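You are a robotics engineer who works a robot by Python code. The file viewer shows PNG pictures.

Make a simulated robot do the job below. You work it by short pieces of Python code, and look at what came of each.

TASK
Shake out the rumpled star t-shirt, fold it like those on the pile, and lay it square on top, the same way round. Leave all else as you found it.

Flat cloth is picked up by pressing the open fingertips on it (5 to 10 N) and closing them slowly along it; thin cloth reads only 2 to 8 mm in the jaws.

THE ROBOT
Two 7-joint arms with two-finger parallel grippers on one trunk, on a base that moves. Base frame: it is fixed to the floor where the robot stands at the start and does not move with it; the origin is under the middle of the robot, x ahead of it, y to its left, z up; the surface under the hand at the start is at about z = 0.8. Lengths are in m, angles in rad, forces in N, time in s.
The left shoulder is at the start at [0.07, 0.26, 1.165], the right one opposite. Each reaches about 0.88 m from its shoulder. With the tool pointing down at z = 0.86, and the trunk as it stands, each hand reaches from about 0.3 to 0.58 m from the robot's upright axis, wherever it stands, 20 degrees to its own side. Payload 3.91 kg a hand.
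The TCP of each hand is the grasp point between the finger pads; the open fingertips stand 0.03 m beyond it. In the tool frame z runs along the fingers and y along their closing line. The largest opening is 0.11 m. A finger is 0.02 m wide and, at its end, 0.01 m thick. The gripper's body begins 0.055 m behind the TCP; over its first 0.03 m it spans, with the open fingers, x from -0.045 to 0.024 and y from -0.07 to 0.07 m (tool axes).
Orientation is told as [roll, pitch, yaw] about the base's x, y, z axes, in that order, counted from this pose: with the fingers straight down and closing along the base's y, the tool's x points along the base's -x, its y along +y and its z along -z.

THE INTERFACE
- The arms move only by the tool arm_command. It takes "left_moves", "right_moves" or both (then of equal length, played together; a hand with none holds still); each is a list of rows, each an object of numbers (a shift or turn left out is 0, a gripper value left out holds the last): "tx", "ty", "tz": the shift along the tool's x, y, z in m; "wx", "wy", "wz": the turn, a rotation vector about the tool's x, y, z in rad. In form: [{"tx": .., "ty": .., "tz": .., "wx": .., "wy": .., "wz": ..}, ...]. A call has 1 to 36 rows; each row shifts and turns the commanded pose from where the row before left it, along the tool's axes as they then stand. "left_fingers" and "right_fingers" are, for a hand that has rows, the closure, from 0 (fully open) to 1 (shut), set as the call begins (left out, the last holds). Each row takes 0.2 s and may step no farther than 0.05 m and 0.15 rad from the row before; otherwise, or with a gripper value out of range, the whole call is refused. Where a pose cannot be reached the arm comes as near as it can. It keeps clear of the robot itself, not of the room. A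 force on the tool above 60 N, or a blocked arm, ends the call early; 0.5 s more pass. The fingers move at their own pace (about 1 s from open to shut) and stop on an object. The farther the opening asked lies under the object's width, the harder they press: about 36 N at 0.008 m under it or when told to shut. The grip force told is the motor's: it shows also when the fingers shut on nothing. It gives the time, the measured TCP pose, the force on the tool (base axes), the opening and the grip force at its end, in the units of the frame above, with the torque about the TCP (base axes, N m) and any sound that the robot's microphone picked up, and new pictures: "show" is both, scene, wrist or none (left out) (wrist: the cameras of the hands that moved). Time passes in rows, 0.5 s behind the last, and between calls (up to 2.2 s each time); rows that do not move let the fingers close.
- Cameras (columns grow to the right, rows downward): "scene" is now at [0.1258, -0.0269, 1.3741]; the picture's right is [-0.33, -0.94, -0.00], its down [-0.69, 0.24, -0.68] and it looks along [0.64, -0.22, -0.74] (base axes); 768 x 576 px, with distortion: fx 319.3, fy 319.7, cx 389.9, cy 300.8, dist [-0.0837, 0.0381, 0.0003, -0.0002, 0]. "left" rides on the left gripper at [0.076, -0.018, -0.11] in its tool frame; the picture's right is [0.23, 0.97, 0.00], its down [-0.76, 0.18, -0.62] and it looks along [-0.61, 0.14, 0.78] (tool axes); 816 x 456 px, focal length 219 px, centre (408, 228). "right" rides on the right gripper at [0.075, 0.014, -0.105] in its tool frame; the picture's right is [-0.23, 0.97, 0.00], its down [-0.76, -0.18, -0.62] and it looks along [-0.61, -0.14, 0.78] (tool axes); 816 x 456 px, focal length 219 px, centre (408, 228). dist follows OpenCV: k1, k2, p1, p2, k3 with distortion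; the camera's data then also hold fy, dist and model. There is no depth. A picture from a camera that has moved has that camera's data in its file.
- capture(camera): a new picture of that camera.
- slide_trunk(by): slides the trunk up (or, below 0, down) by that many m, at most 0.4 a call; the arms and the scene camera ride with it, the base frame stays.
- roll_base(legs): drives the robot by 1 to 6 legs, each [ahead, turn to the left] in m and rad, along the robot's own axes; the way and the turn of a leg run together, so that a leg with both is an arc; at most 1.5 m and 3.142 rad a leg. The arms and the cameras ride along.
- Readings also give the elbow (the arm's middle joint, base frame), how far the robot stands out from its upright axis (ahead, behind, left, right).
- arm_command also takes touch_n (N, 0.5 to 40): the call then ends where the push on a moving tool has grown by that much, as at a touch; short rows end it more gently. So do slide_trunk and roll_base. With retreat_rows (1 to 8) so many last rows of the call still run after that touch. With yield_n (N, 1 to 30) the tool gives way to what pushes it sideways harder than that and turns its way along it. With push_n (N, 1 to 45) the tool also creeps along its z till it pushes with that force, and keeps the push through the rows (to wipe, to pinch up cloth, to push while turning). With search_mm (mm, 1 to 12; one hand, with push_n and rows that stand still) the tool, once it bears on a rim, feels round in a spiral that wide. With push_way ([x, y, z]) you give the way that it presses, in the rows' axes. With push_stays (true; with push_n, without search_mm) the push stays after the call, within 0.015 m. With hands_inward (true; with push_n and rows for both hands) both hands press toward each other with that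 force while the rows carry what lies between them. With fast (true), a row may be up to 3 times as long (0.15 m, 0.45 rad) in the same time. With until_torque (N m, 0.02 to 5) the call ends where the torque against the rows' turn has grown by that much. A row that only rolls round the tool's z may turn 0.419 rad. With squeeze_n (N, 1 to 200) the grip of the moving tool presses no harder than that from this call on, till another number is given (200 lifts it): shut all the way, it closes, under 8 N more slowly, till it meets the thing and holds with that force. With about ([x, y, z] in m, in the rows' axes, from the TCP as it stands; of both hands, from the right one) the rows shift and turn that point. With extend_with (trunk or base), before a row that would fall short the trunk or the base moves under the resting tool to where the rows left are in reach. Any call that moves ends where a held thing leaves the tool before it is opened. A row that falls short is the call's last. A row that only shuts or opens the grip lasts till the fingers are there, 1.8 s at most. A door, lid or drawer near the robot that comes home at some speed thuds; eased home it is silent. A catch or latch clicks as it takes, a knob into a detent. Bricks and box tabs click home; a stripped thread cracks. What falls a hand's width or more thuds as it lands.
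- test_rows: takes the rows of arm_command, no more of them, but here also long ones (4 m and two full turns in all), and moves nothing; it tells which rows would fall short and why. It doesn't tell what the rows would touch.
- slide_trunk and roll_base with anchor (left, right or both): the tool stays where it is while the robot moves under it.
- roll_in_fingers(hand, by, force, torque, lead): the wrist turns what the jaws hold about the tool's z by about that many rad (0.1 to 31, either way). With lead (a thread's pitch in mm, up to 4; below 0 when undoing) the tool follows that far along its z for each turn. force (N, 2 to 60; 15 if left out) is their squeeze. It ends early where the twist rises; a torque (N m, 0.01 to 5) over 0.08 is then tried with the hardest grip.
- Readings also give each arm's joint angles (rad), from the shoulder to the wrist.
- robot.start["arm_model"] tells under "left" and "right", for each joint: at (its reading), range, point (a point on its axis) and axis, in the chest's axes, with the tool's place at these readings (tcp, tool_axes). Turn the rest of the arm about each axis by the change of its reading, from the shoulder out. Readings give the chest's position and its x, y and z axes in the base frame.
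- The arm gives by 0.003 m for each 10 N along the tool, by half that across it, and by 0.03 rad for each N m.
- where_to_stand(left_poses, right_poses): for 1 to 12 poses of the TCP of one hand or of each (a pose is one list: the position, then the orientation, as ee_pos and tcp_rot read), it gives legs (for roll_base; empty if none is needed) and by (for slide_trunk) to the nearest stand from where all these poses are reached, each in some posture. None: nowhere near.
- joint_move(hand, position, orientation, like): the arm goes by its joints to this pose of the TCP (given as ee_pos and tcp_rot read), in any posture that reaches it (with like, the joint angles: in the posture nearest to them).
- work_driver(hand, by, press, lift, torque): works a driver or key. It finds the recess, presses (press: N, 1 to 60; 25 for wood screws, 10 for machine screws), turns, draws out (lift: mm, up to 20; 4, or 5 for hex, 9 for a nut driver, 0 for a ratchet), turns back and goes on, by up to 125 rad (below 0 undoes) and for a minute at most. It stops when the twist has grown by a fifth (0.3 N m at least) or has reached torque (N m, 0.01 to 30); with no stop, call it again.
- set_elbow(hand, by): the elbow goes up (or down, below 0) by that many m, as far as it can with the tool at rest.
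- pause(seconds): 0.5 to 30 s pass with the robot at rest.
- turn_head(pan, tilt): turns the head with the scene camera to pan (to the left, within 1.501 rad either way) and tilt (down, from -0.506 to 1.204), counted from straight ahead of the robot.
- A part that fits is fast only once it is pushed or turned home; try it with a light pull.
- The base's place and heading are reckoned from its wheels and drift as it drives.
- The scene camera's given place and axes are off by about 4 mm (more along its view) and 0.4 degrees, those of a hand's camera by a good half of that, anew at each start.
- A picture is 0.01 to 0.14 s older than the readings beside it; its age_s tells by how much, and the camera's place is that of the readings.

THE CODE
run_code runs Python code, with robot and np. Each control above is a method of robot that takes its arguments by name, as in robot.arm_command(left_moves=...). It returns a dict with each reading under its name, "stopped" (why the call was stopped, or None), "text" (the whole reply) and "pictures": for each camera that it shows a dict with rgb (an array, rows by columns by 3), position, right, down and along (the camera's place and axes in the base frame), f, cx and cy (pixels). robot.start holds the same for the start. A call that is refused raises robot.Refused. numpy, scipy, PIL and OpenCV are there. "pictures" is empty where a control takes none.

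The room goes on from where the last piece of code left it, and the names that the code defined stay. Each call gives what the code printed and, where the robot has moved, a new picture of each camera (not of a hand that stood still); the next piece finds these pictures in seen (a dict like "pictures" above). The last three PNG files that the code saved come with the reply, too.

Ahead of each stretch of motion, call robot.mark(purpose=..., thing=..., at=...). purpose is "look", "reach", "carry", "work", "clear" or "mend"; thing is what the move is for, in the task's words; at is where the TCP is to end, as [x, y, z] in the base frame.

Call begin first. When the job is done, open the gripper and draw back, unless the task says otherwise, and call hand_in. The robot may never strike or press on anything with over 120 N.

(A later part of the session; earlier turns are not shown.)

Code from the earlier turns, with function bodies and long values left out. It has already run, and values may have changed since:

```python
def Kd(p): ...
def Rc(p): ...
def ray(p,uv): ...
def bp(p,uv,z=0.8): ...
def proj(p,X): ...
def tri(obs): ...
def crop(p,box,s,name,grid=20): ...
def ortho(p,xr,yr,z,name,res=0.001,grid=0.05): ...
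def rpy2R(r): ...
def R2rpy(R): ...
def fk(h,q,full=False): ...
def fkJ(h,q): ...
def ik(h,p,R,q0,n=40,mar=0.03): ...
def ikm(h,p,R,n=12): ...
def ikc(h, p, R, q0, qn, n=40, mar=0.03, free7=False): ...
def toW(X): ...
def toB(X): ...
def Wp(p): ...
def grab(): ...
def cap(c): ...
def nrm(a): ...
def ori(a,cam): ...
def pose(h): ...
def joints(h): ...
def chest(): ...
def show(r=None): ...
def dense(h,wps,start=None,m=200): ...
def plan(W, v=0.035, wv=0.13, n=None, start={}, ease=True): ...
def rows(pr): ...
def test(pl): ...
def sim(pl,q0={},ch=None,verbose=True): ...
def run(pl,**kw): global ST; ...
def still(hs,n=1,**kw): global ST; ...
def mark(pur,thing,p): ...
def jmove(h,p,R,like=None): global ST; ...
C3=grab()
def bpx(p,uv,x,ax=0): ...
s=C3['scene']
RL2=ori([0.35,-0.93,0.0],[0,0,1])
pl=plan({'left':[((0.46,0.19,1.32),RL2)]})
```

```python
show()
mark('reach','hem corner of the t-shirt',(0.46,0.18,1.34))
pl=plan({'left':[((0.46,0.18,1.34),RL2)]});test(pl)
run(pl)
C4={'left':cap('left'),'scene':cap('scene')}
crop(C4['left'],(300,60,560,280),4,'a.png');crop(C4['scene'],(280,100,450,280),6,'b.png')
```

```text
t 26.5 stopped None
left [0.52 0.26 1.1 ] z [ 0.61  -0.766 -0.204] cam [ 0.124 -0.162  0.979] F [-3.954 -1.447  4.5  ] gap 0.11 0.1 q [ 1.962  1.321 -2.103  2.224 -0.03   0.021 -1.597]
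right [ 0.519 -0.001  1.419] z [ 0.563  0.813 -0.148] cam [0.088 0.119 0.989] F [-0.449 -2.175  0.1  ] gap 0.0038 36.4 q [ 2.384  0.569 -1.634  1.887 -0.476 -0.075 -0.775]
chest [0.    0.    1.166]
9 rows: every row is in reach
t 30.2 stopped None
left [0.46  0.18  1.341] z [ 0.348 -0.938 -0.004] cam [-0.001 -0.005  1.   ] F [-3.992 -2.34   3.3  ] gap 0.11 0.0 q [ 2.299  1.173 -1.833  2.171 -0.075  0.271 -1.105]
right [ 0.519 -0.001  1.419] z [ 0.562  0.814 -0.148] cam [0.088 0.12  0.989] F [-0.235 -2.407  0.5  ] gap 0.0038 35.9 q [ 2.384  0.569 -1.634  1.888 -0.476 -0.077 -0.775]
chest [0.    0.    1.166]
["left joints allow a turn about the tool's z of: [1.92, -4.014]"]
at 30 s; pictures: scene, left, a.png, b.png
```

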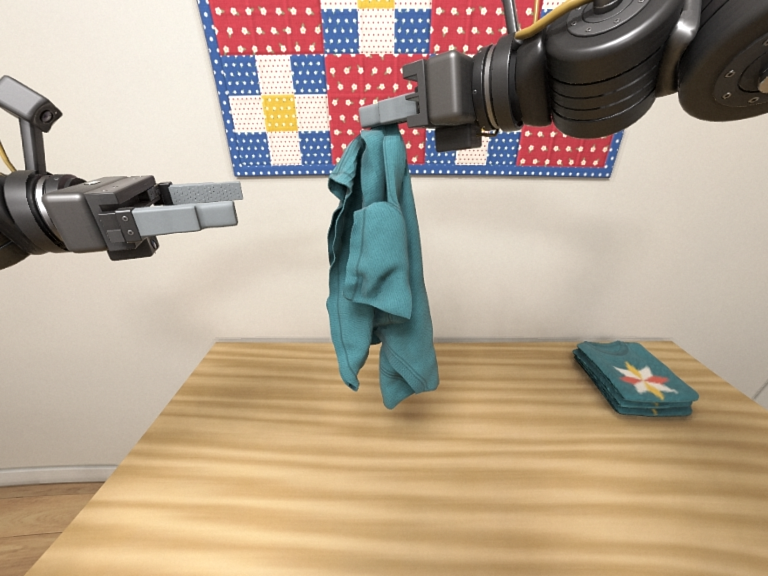

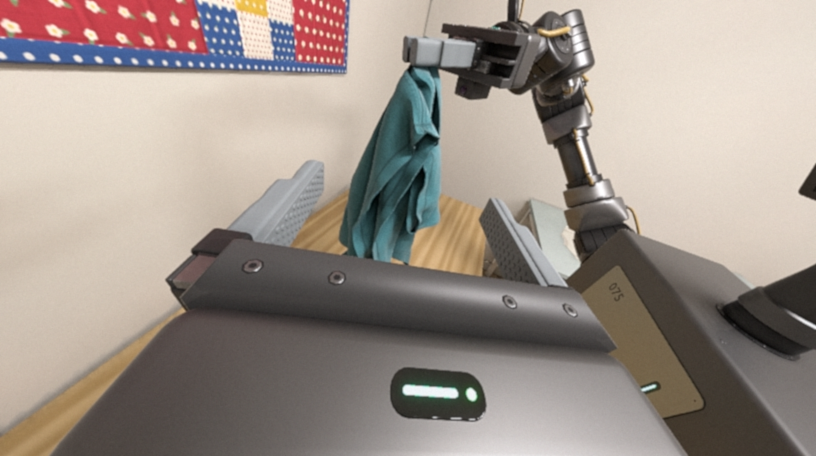

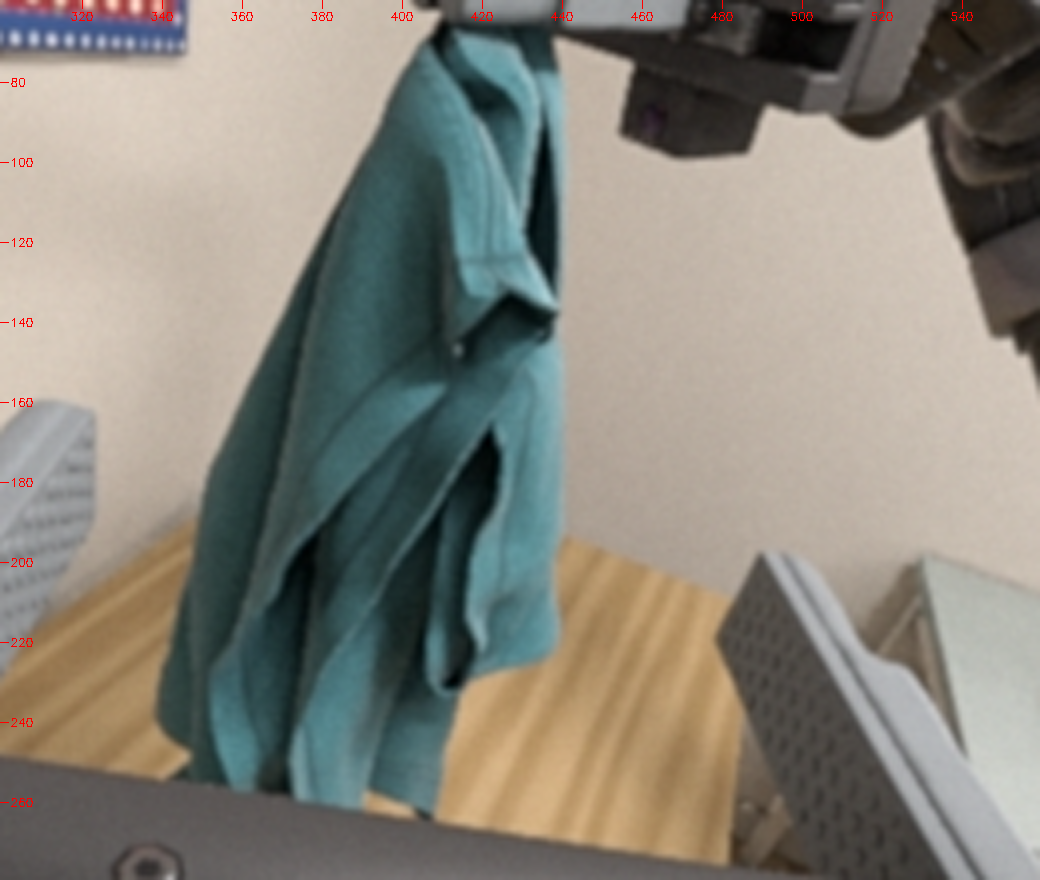

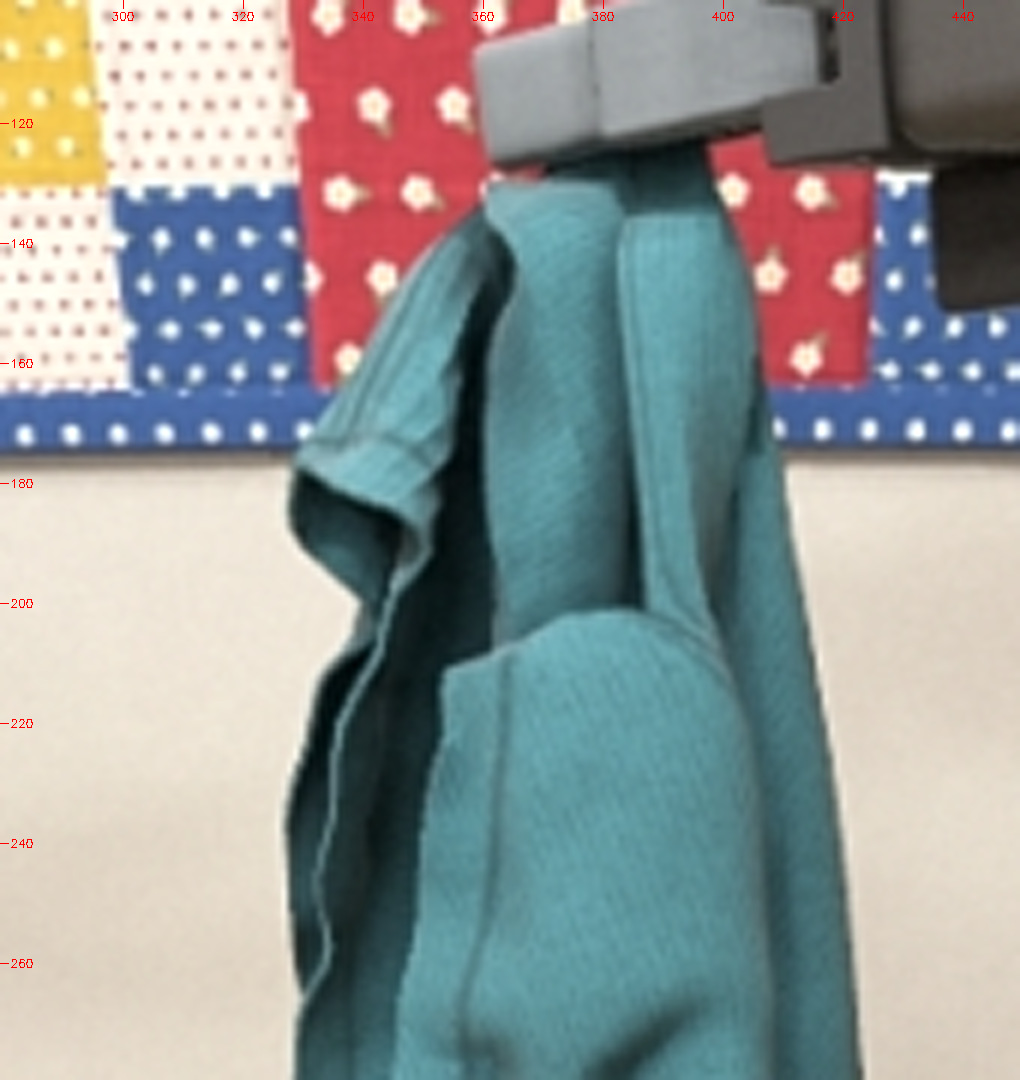

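```python
s=C4['scene'];l=C4['left']
for a,b in [((334,179),(424,133)),((349,186),(438,138)),((328.5,186),(414,147)),((336,172.5),(423,124)),((358,136),(407,72)),((353,211),(423,166)),((408,318),(439,222))]:
    print(tri([(s,a),(l,b)]))
# check of camera agreement on the right fingertip
p,R=pose('right');tip=p+0.03*R[:,2]
print(tip,proj(s,tip),proj(l,tip))
```

```text
(array([0.495, 0.059, 1.357]), [array([-0.1,  0.4]), array([ 0.1, -0.4])])
(array([0.483, 0.042, 1.352]), [array([ 0. , -0.1]), array([0., 0.])])
(array([0.5  , 0.067, 1.346]), [array([-0.7,  3.1]), array([ 0.5, -3.5])])
(array([0.499, 0.057, 1.363]), [array([ 0. , -0.1]), array([0. , 0.1])])
(array([0.533, 0.035, 1.398]), [array([-0. , -0.6]), array([-0.1,  0.7])])
(array([0.491, 0.041, 1.321]), [array([-1. ,  3.2]), array([ 0.4, -3.2])])
(array([ 0.451, -0.02 ,  1.212]), [array([-0.2,  0.3]), array([ 0. , -0.2])])
[0.536 0.023 1.414] [[368.972 119.307]] [[411.698  52.81 ]]
at 30 s; pictures: none, as the robot has not moved
```

```python
a=nrm([0.55,-0.83,0]);RA=ori(a,[0,0,1]);pA=np.array([0.496,0.058,1.357])-0.007*a
mark('reach','hem corner of the t-shirt',pA)
pl=plan({'left':[(pA-0.05*a,RA),(pA,RA)]},v=0.022);test(pl)
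run(pl,left_fingers=0.52)
C5={'left':cap('left'),'scene':cap('scene')}
crop(C5['left'],(320,80,520,260),5,'a.png');crop(C5['scene'],(260,100,430,260),6,'b.png')
```

```text
7 rows: every row is in reach
t 32.2 stopped None
left [0.492 0.063 1.357] z [ 0.551 -0.835  0.002] cam [0.001 0.004 1.   ] F [-3.8   -2.035  4.1  ] gap 0.0526 0.0 q [ 2.335  0.808 -1.803  2.201 -0.178 -0.288 -0.925]
right [ 0.519 -0.002  1.419] z [ 0.562  0.814 -0.148] cam [0.088 0.12  0.989] F [-0.467 -2.621  0.3  ] gap 0.0038 36.0 q [ 2.384  0.569 -1.634  1.888 -0.476 -0.075 -0.775]
chest [0.    0.    1.166]
["left joints allow a turn about the tool's z of: [2.094, -3.84]"]
at 32 s; pictures: scene, left, a.png, b.png
```

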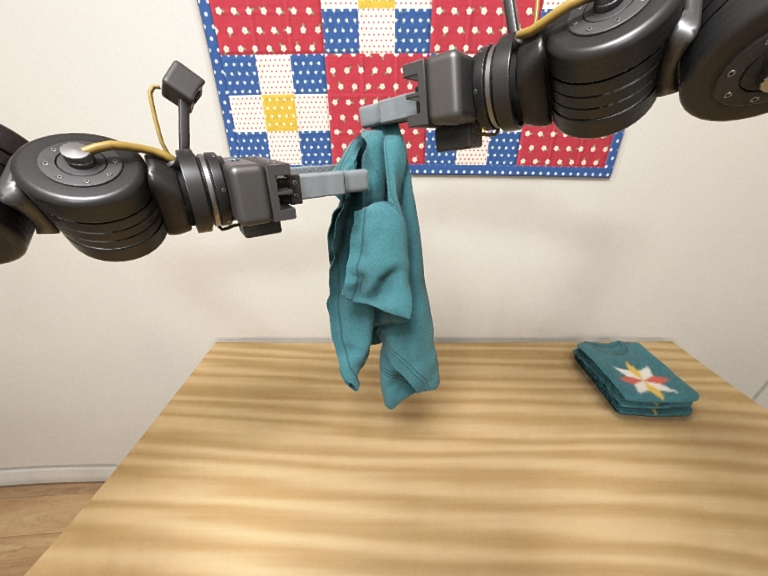

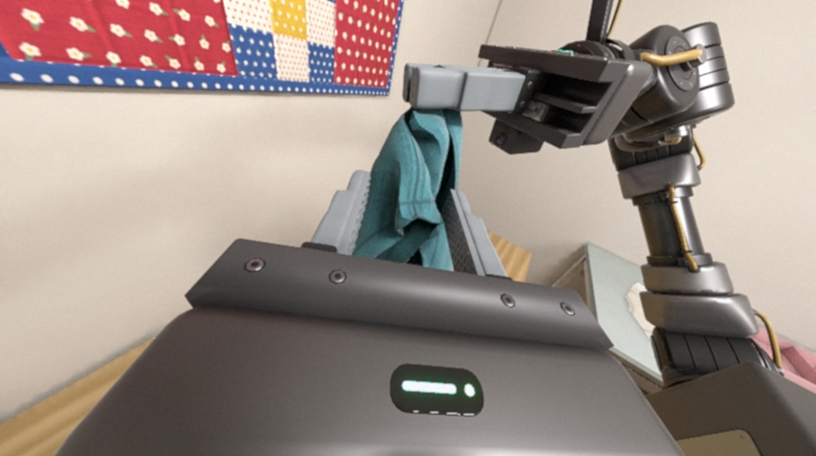

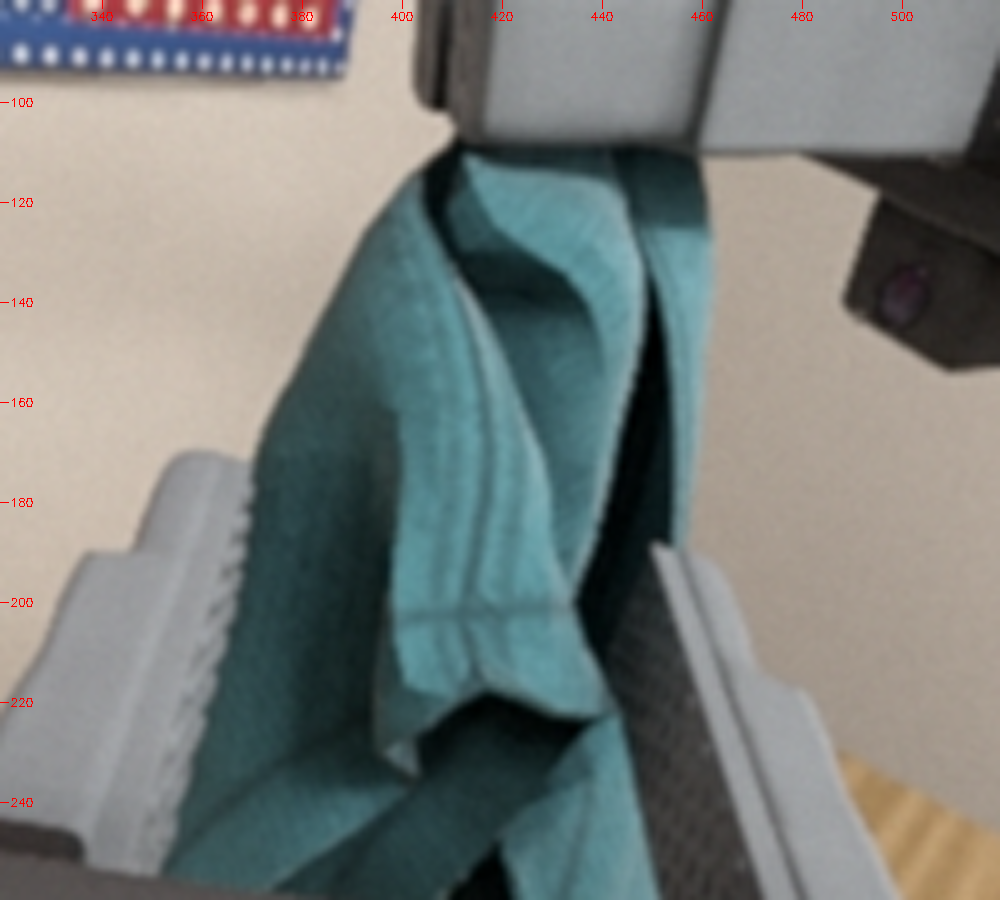

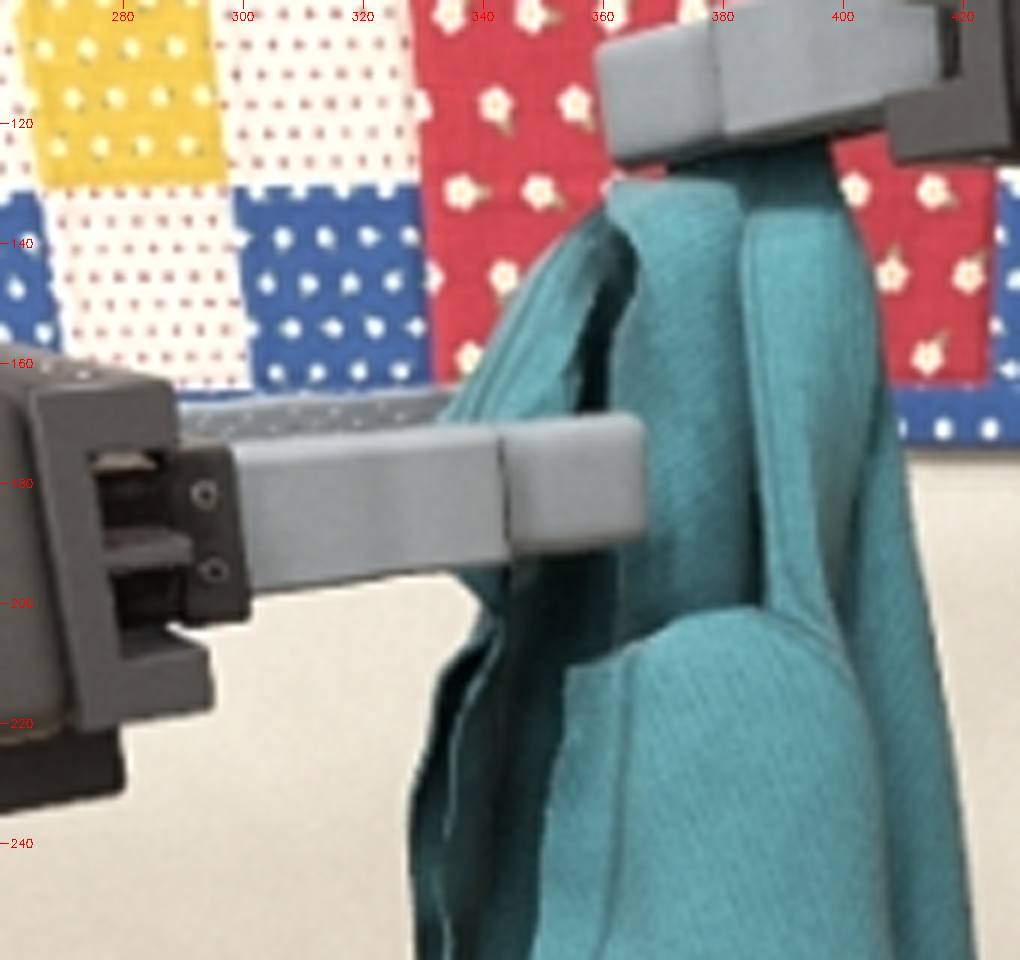

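```python
still(['left'],1,left_fingers=1.0)
```

```text
t 38.5 stopped None
left [0.493 0.063 1.357] z [ 0.554 -0.832  0.002] cam [0.002 0.003 1.   ] F [-3.932 -1.985  4.2  ] gap 0.0034 6.1 q [ 2.334  0.806 -1.801  2.201 -0.182 -0.291 -0.923]
right [ 0.519 -0.002  1.419] z [ 0.562  0.814 -0.148] cam [0.088 0.119 0.989] F [-0.549 -2.439  0.6  ] gap 0.0038 35.8 q [ 2.384  0.569 -1.634  1.888 -0.476 -0.075 -0.775]
chest [0.    0.    1.166]
["left joints allow a turn about the tool's z of: [2.094, -3.84]"]
at 38 s; pictures: scene, left
```

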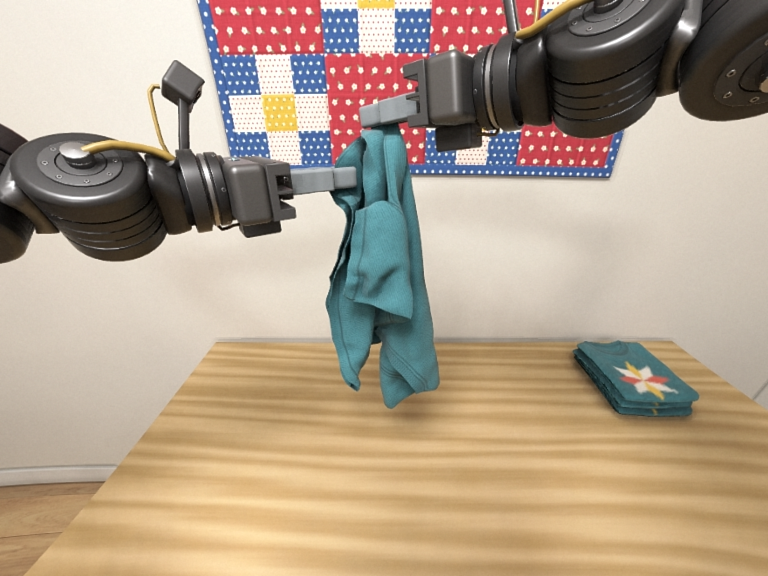

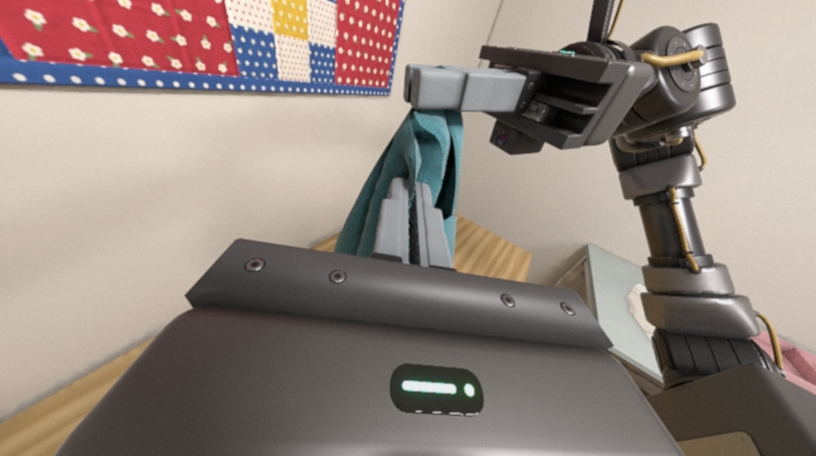

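```python
def pad(pl,n0=0,n1=0):
    return {h:(np.r_[[pp[0]]*n0+list(pp)+[pp[-1]]*n1],np.array([rr[0]]*n0+list(rr)+[rr[-1]]*n1)) for h,(pp,rr) in pl.items()}
def pad(pl,n0=0,n1=0):
    return {h:(np.array([pp[0]]*n0+list(pp)+[pp[-1]]*n1),np.array([rr[0]]*n0+list(rr)+[rr[-1]]*n1)) for h,(pp,rr) in pl.items()}
pR,RR=pose('right');pL,RL_=pose('left')
RLp=ori([0.85,-0.3,-0.42],[0,1,0.6]);RRw=ori([0.45,0.88,-0.1],[0,0,1])
pl=pad(plan({'right':[(pR-0.07*RR[:,2]+[0,-0.02,0.01],RR),((0.47,-0.17,1.30),RRw),((0.47,-0.19,1.15),RRw)],
         'left':[(pL+[0,0,0.01],RL_),((0.52,0.06,1.40),ori([0.75,-0.6,-0.2],[0,0.6,1])),((0.54,0.04,1.43),RLp)]},v=0.035,wv=0.11),3,0)
sim(pl);test(pl)
```

```text
right max err 0.0 at 1 end err 0.0 end q [ 1.282  1.262 -1.151  2.349 -0.263  0.037 -1.535] max dq 0.1
left max err 0.0 at 14 end err 0.0 end q [ 2.594  0.296 -1.607  1.658 -1.217 -0.024  0.792] max dq 0.15
21 rows: every row is in reach
at 38 s; pictures: scene
```

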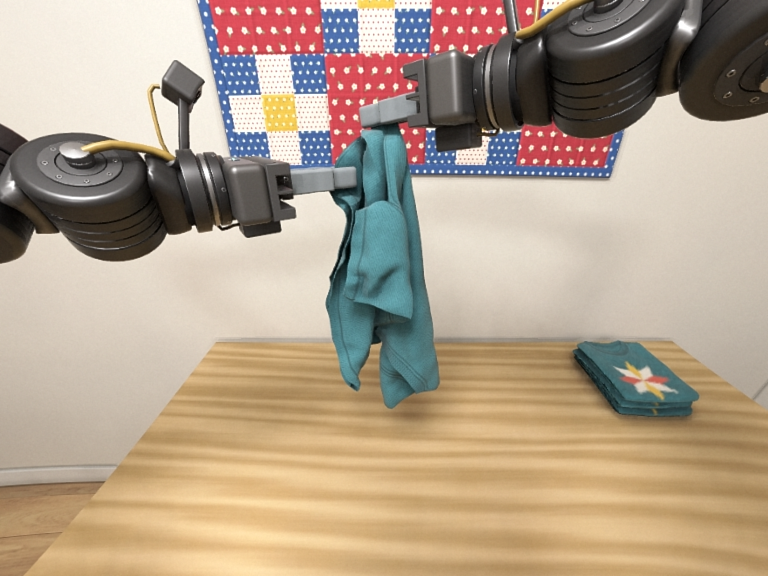

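```python
mark('reach','other hem corner of the t-shirt',(0.47,-0.19,1.15))
run(pl,right_fingers=0.3)
```

```text
t 43.8 stopped None
left [0.54  0.04  1.431] z [ 0.855 -0.301 -0.422] cam [0.461 0.814 0.353] F [-4.502 -1.692  3.4  ] gap 0.0034 6.2 q [ 2.702  0.288 -1.785  1.686 -1.058  0.045  0.853]
right [ 0.471 -0.191  1.15 ] z [ 0.447  0.889 -0.101] cam [0.041 0.092 0.995] F [-0.722 -2.297  1.3  ] gap 0.0773 0.0 q [ 1.836  1.276 -1.859  2.342 -0.023  0.049 -1.55 ]
chest [0.    0.    1.167]
["left joints allow a turn about the tool's z of: [4.014, -2.269]", "right joints allow a turn about the tool's z of: [4.538, -1.396]"]
at 44 s; pictures: scene, right, left
```

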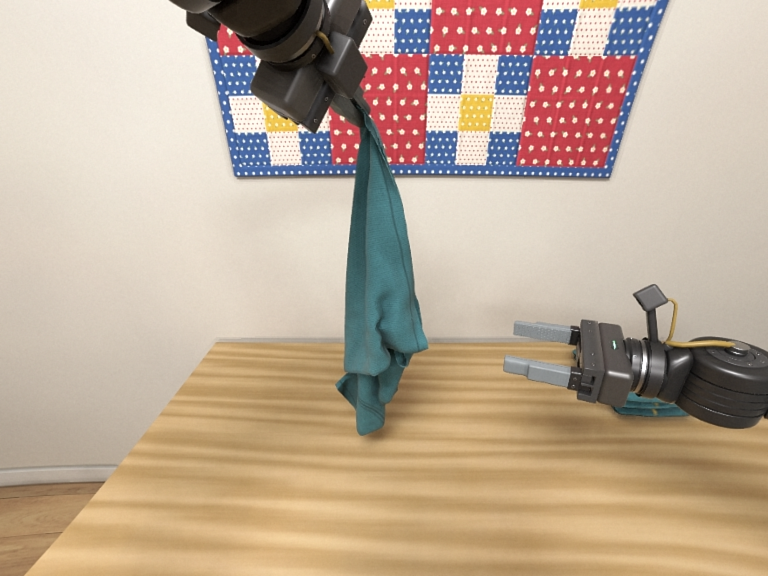

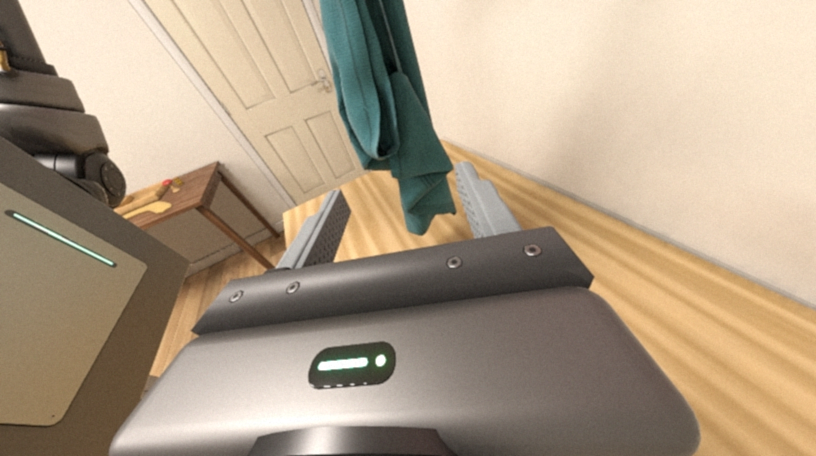

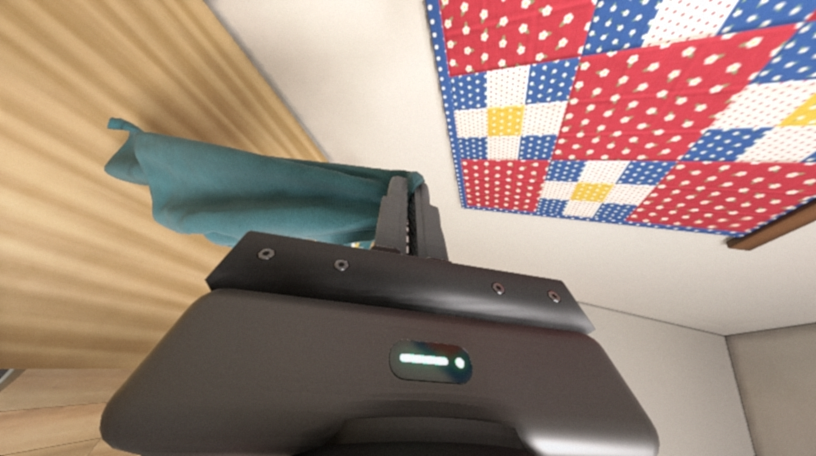

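```python
C6={'right':cap('right'),'scene':cap('scene')}
crop(C6['right'],(300,20,480,250),5,'a.png');crop(C6['scene'],(310,270,460,445),6,'b.png');crop(C6['scene'],(310,80,460,290),5,'c.png')
```

```text
at 46 s; pictures: a.png, b.png, c.png
```

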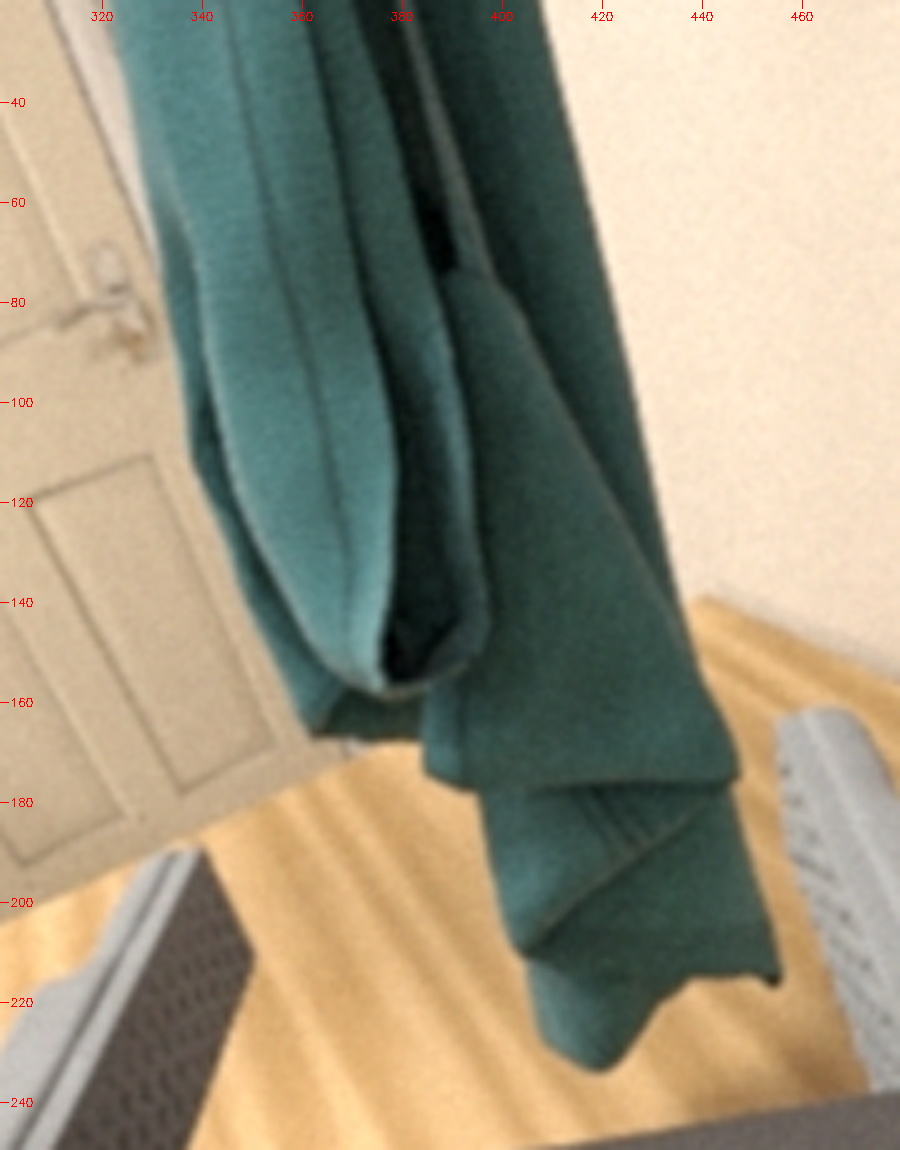

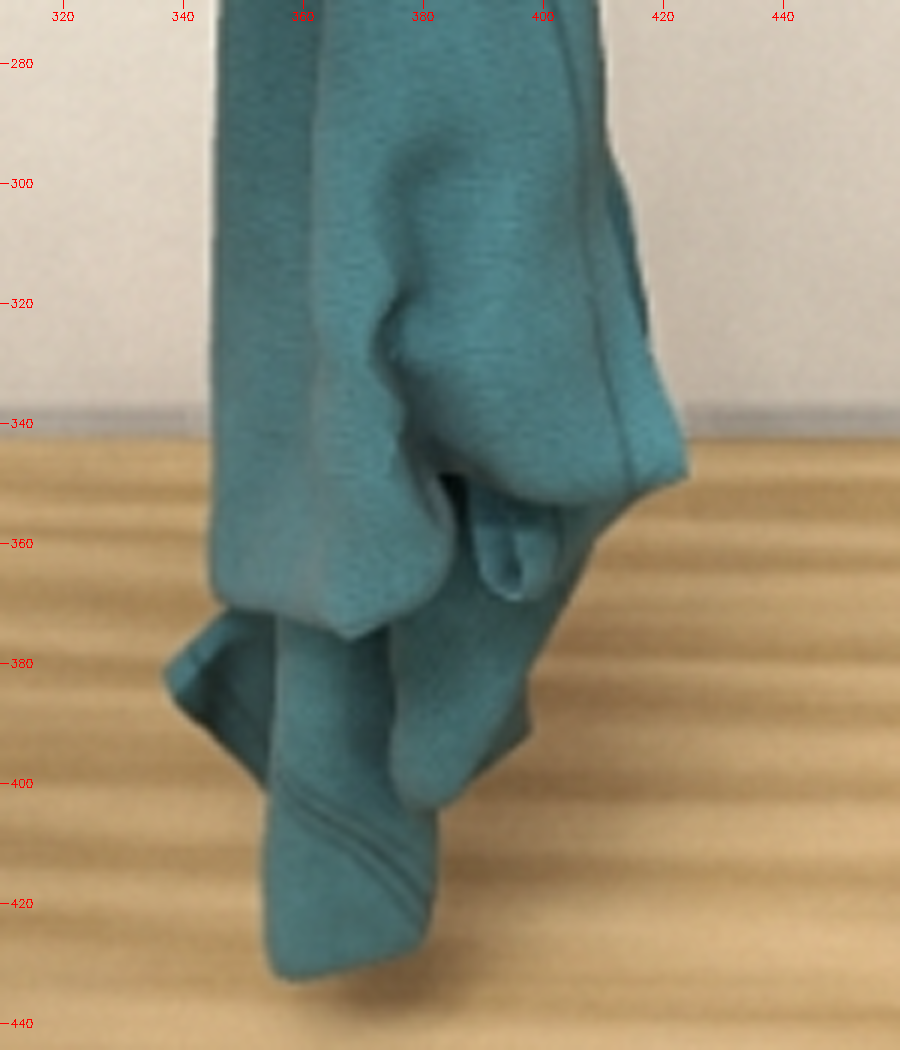

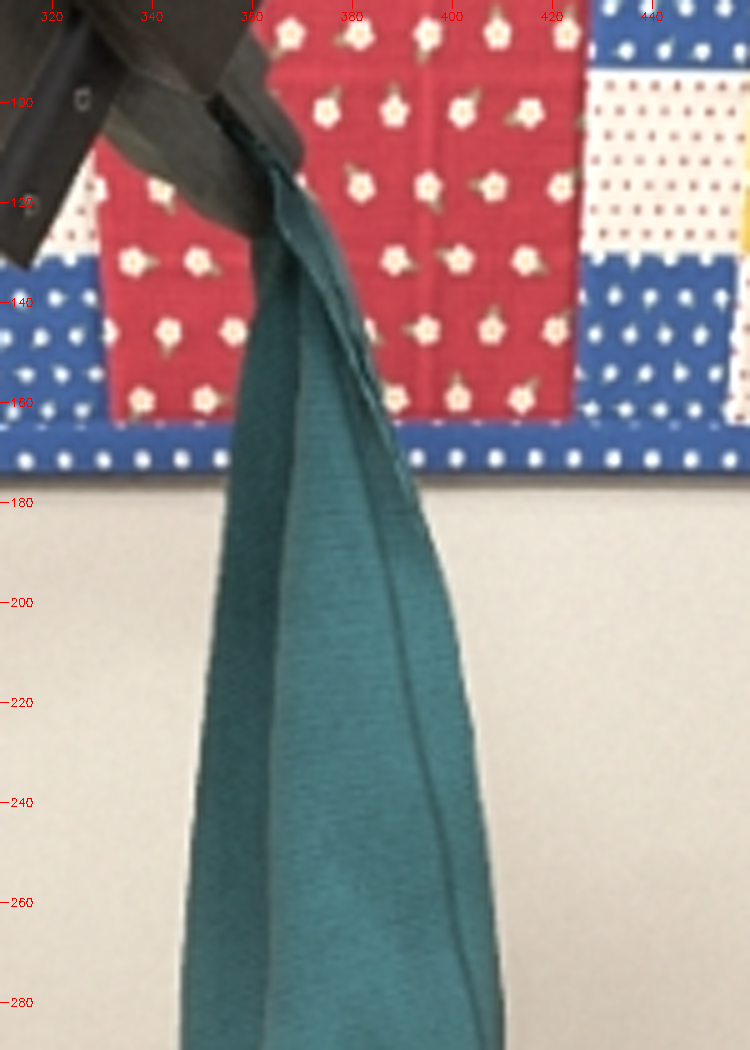

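```python
s=C6['scene'];r_=C6['right']
for a,b in [((424,349),(376,157)),((424,345),(377,150)),((414,351),(368,155)),((400,353),(360,148)),((411,300),(378,105)),((417,320),(394,115))]:
    print(tri([(s,a),(r_,b)]))
```

```text
(array([ 0.502, -0.049,  1.127]), [array([0.3, 1.2]), array([ 0.3, -1.4])])
(array([ 0.506, -0.048,  1.133]), [array([0.1, 0.4]), array([ 0.1, -0.5])])
(array([ 0.498, -0.034,  1.127]), [array([0.3, 1.4]), array([ 0.3, -1.6])])
(array([ 0.494, -0.014,  1.129]), [array([-0. , -0.1]), array([-0. ,  0.2])])
(array([ 0.532, -0.031,  1.18 ]), [array([0.5, 7.3]), array([  1.2, -10.8])])
(array([ 0.539, -0.04 ,  1.157]), [array([-0. , -0.9]), array([-0.3,  1.4])])
at 46 s; pictures: none, as the robot has not moved
```

```python
a=nrm([0.1,1,0]);RB=ori(a,[0,0,1]);pB=np.array([0.508,-0.051,1.137])
mark('reach','other hem corner of the t-shirt',pB)
pl=plan({'right':[(pB-0.05*a,RB),(pB,RB)]},v=0.025);test(pl)
run(pl,right_fingers=0.45)
C7={'right':cap('right'),'scene':cap('scene')}
crop(C7['right'],(300,80,500,260),5,'a.png');crop(C7['scene'],(330,270,500,430),6,'b.png')
```

```text
8 rows: every row is in reach
t 48.4 stopped None
left [0.54  0.04  1.431] z [ 0.856 -0.3   -0.422] cam [0.461 0.813 0.355] F [-4.411 -1.651  3.4  ] gap 0.0034 6.3 q [ 2.702  0.286 -1.787  1.682 -1.058  0.045  0.85 ]
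right [ 0.509 -0.051  1.137] z [ 0.104  0.995 -0.005] cam [0.005 0.005 1.   ] F [-1.411 -2.716  1.1  ] gap 0.0604 0.0 q [ 1.663  0.813 -1.822  2.028  0.182  0.264 -1.592]
chest [0.    0.    1.166]
["right joints allow a turn about the tool's z of: [4.712, -1.396]"]
at 49 s; pictures: scene, right, a.png, b.png
```

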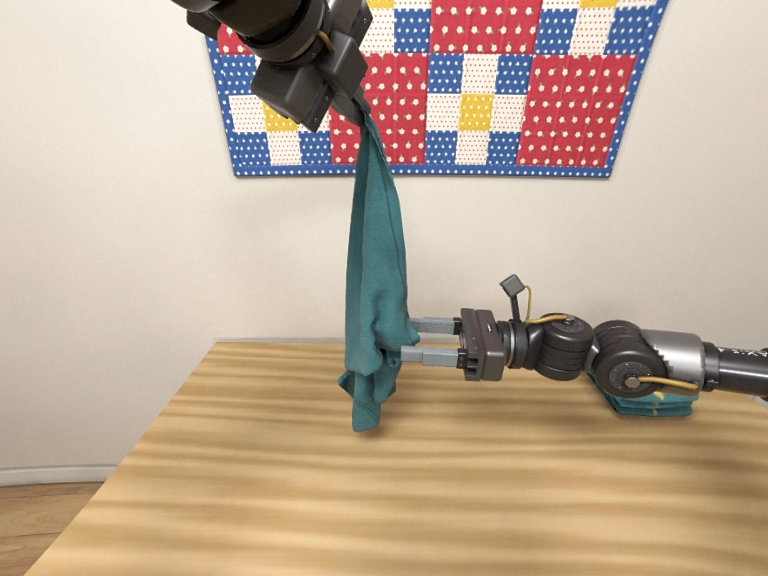

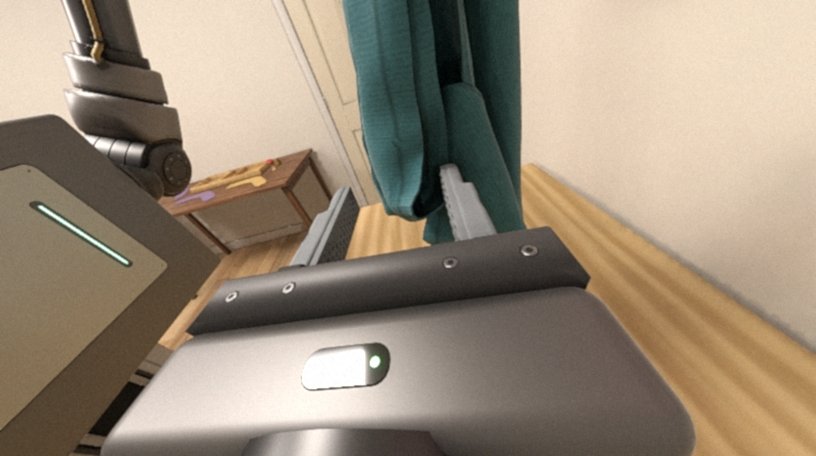

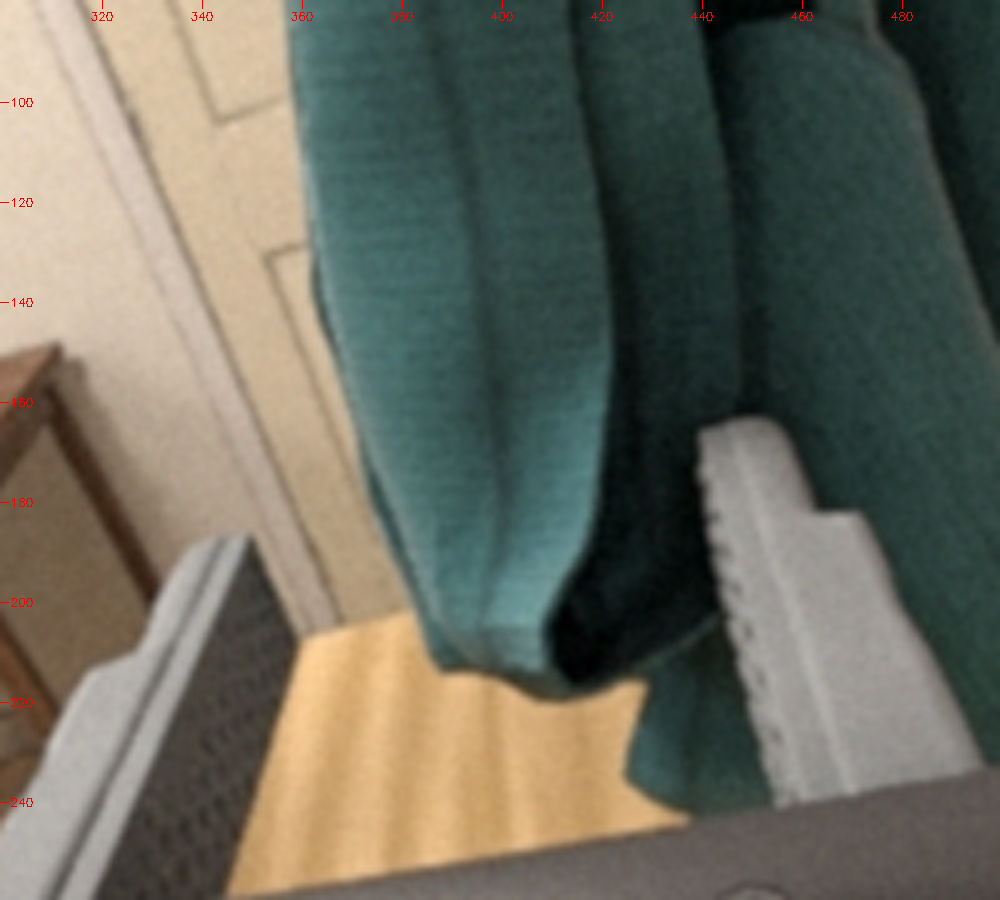

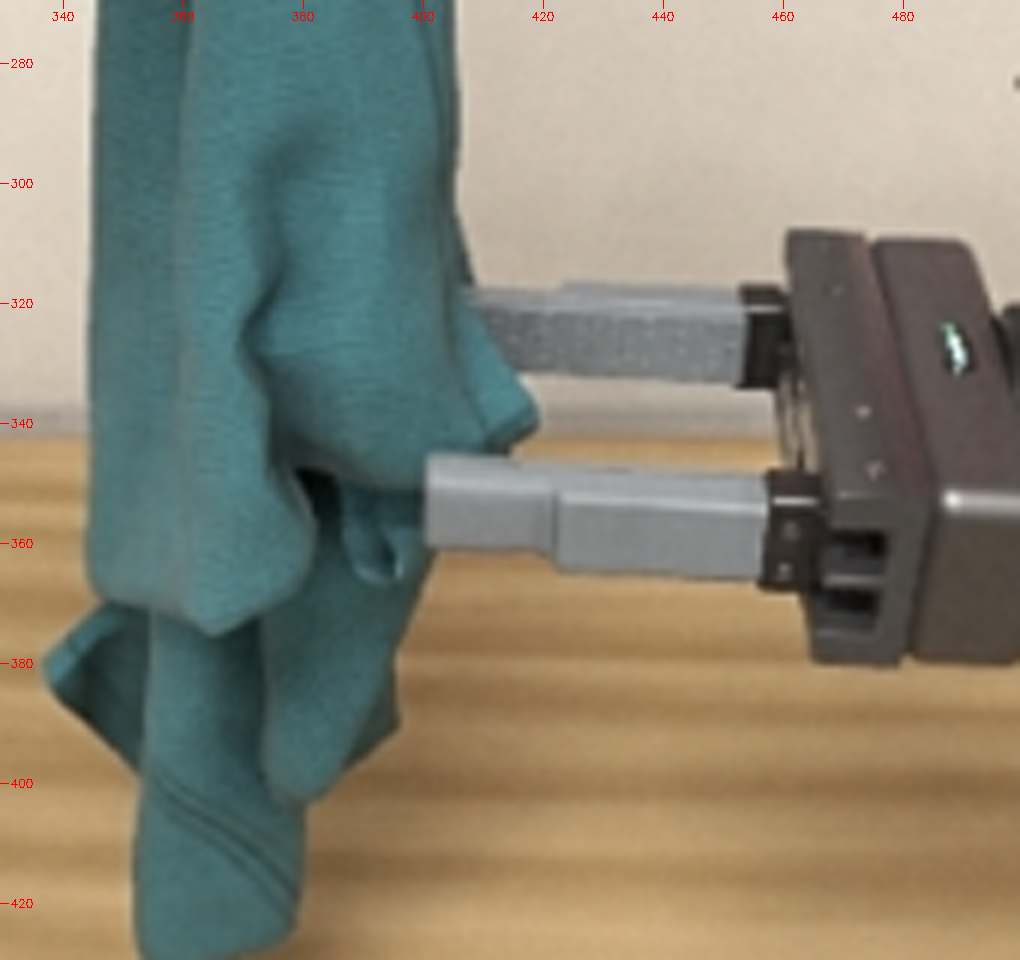

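```python
C7={'right':cap('right'),'scene':cap('scene')}
crop(C7['right'],(300,80,500,260),5,'a.png');crop(C7['scene'],(330,270,500,430),6,'b.png')
print(tri([(C7['scene'],(419,339)),(C7['right'],(410,207))]))
p,R=pose('right')
for d in [(0.01,0.03,0.03),(0.01,-0.03,0.03),(-0.01,0.03,0.03),(-0.01,-0.03,0.03),(0,0,0),(0,0,0.03)]:
    X=p+R@np.array(d);print(d,X,proj(C7['scene'],X),proj(C7['right'],X))
```

```text
(array([ 0.515, -0.042,  1.136]), [array([0.1, 0.2]), array([ 0.2, -0.5])])
(0.01, 0.03, 0.03) [ 0.542 -0.024  1.147] [[406.183 323.121]] [[442.874 169.611]]
(0.01, -0.03, 0.03) [ 0.482 -0.018  1.147] [[403.489 347.415]] [[356.877 188.135]]
(-0.01, 0.03, 0.03) [ 0.542 -0.024  1.127] [[405.918 334.291]] [[446.493 195.517]]
(-0.01, -0.03, 0.03) [ 0.482 -0.018  1.127] [[403.247 359.353]] [[366.682 211.346]]
(0, 0, 0) [ 0.509 -0.051  1.137] [[426.009 341.575]] [[401.278 216.794]]
(0, 0, 0.03) [ 0.512 -0.021  1.137] [[404.787 340.407]] [[402.235 191.871]]
at 50 s; pictures: a.png, b.png
```

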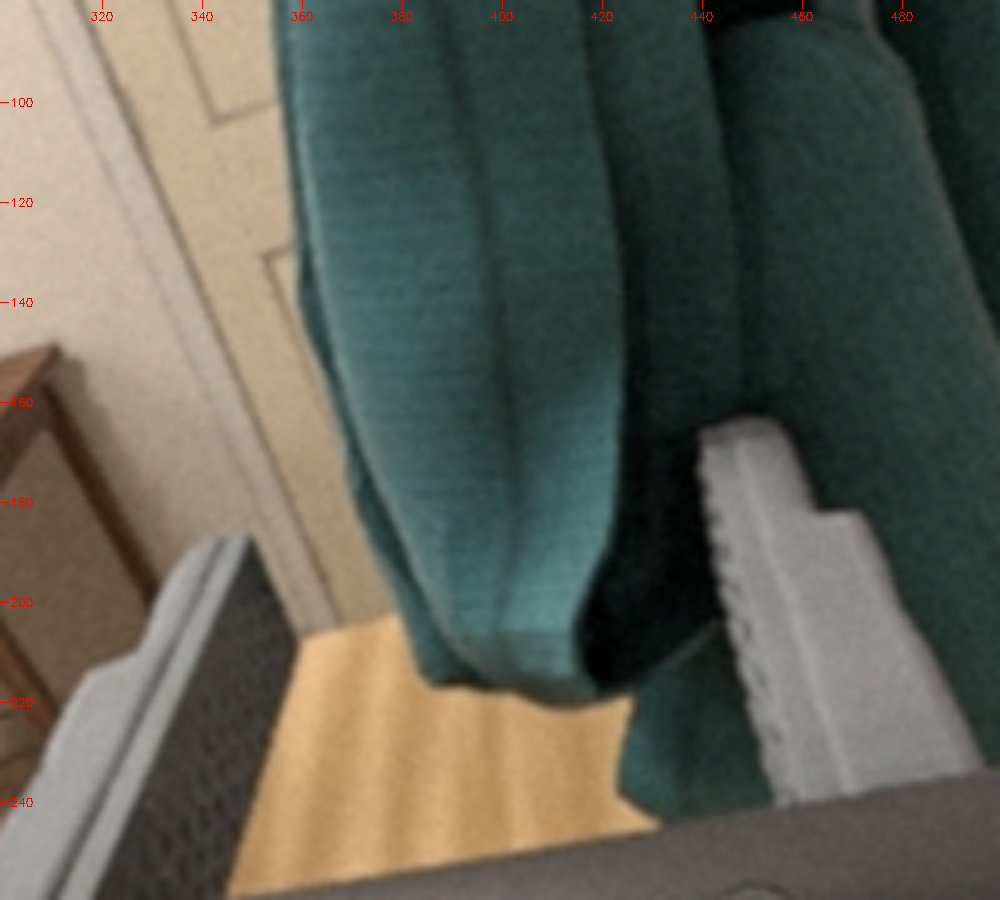

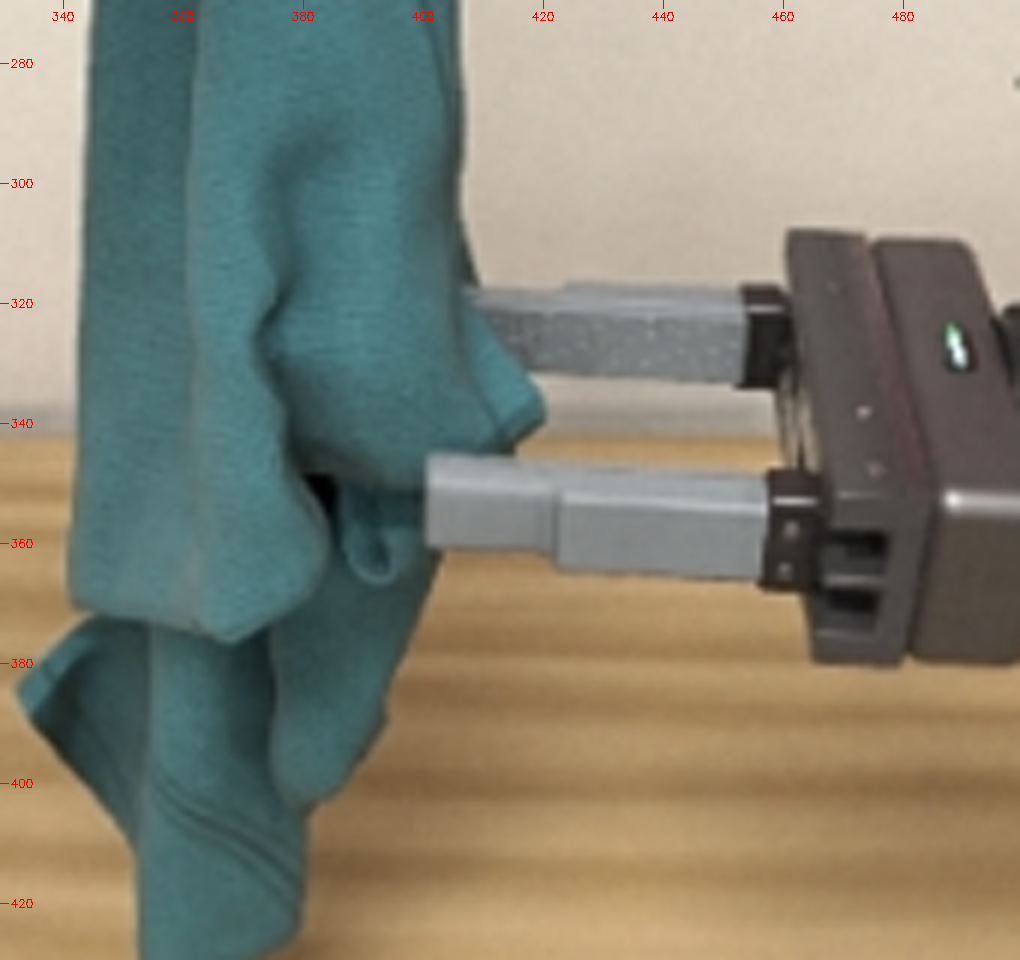

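```python
pl=pad(plan({'right':[((0.513,-0.045,1.141),RB)]},n=2,ease=False),0,3)
run(pl,right_fingers=1.0)
```

```text
t 51.0 stopped None
left [0.54  0.04  1.431] z [ 0.855 -0.302 -0.422] cam [0.462 0.813 0.355] F [-4.452 -1.56   3.4  ] gap 0.0034 6.4 q [ 2.702  0.286 -1.787  1.682 -1.058  0.045  0.85 ]
right [ 0.513 -0.045  1.141] z [0.098 0.995 0.003] cam [-0.002 -0.003  1.   ] F [-1.717 -2.525  1.1  ] gap 0.0029 35.7 q [ 1.662  0.792 -1.812  2.005  0.185  0.271 -1.588]
chest [0.    0.    1.166]
["right joints allow a turn about the tool's z of: [4.712, -1.396]"]
at 51 s; pictures: scene, right
```

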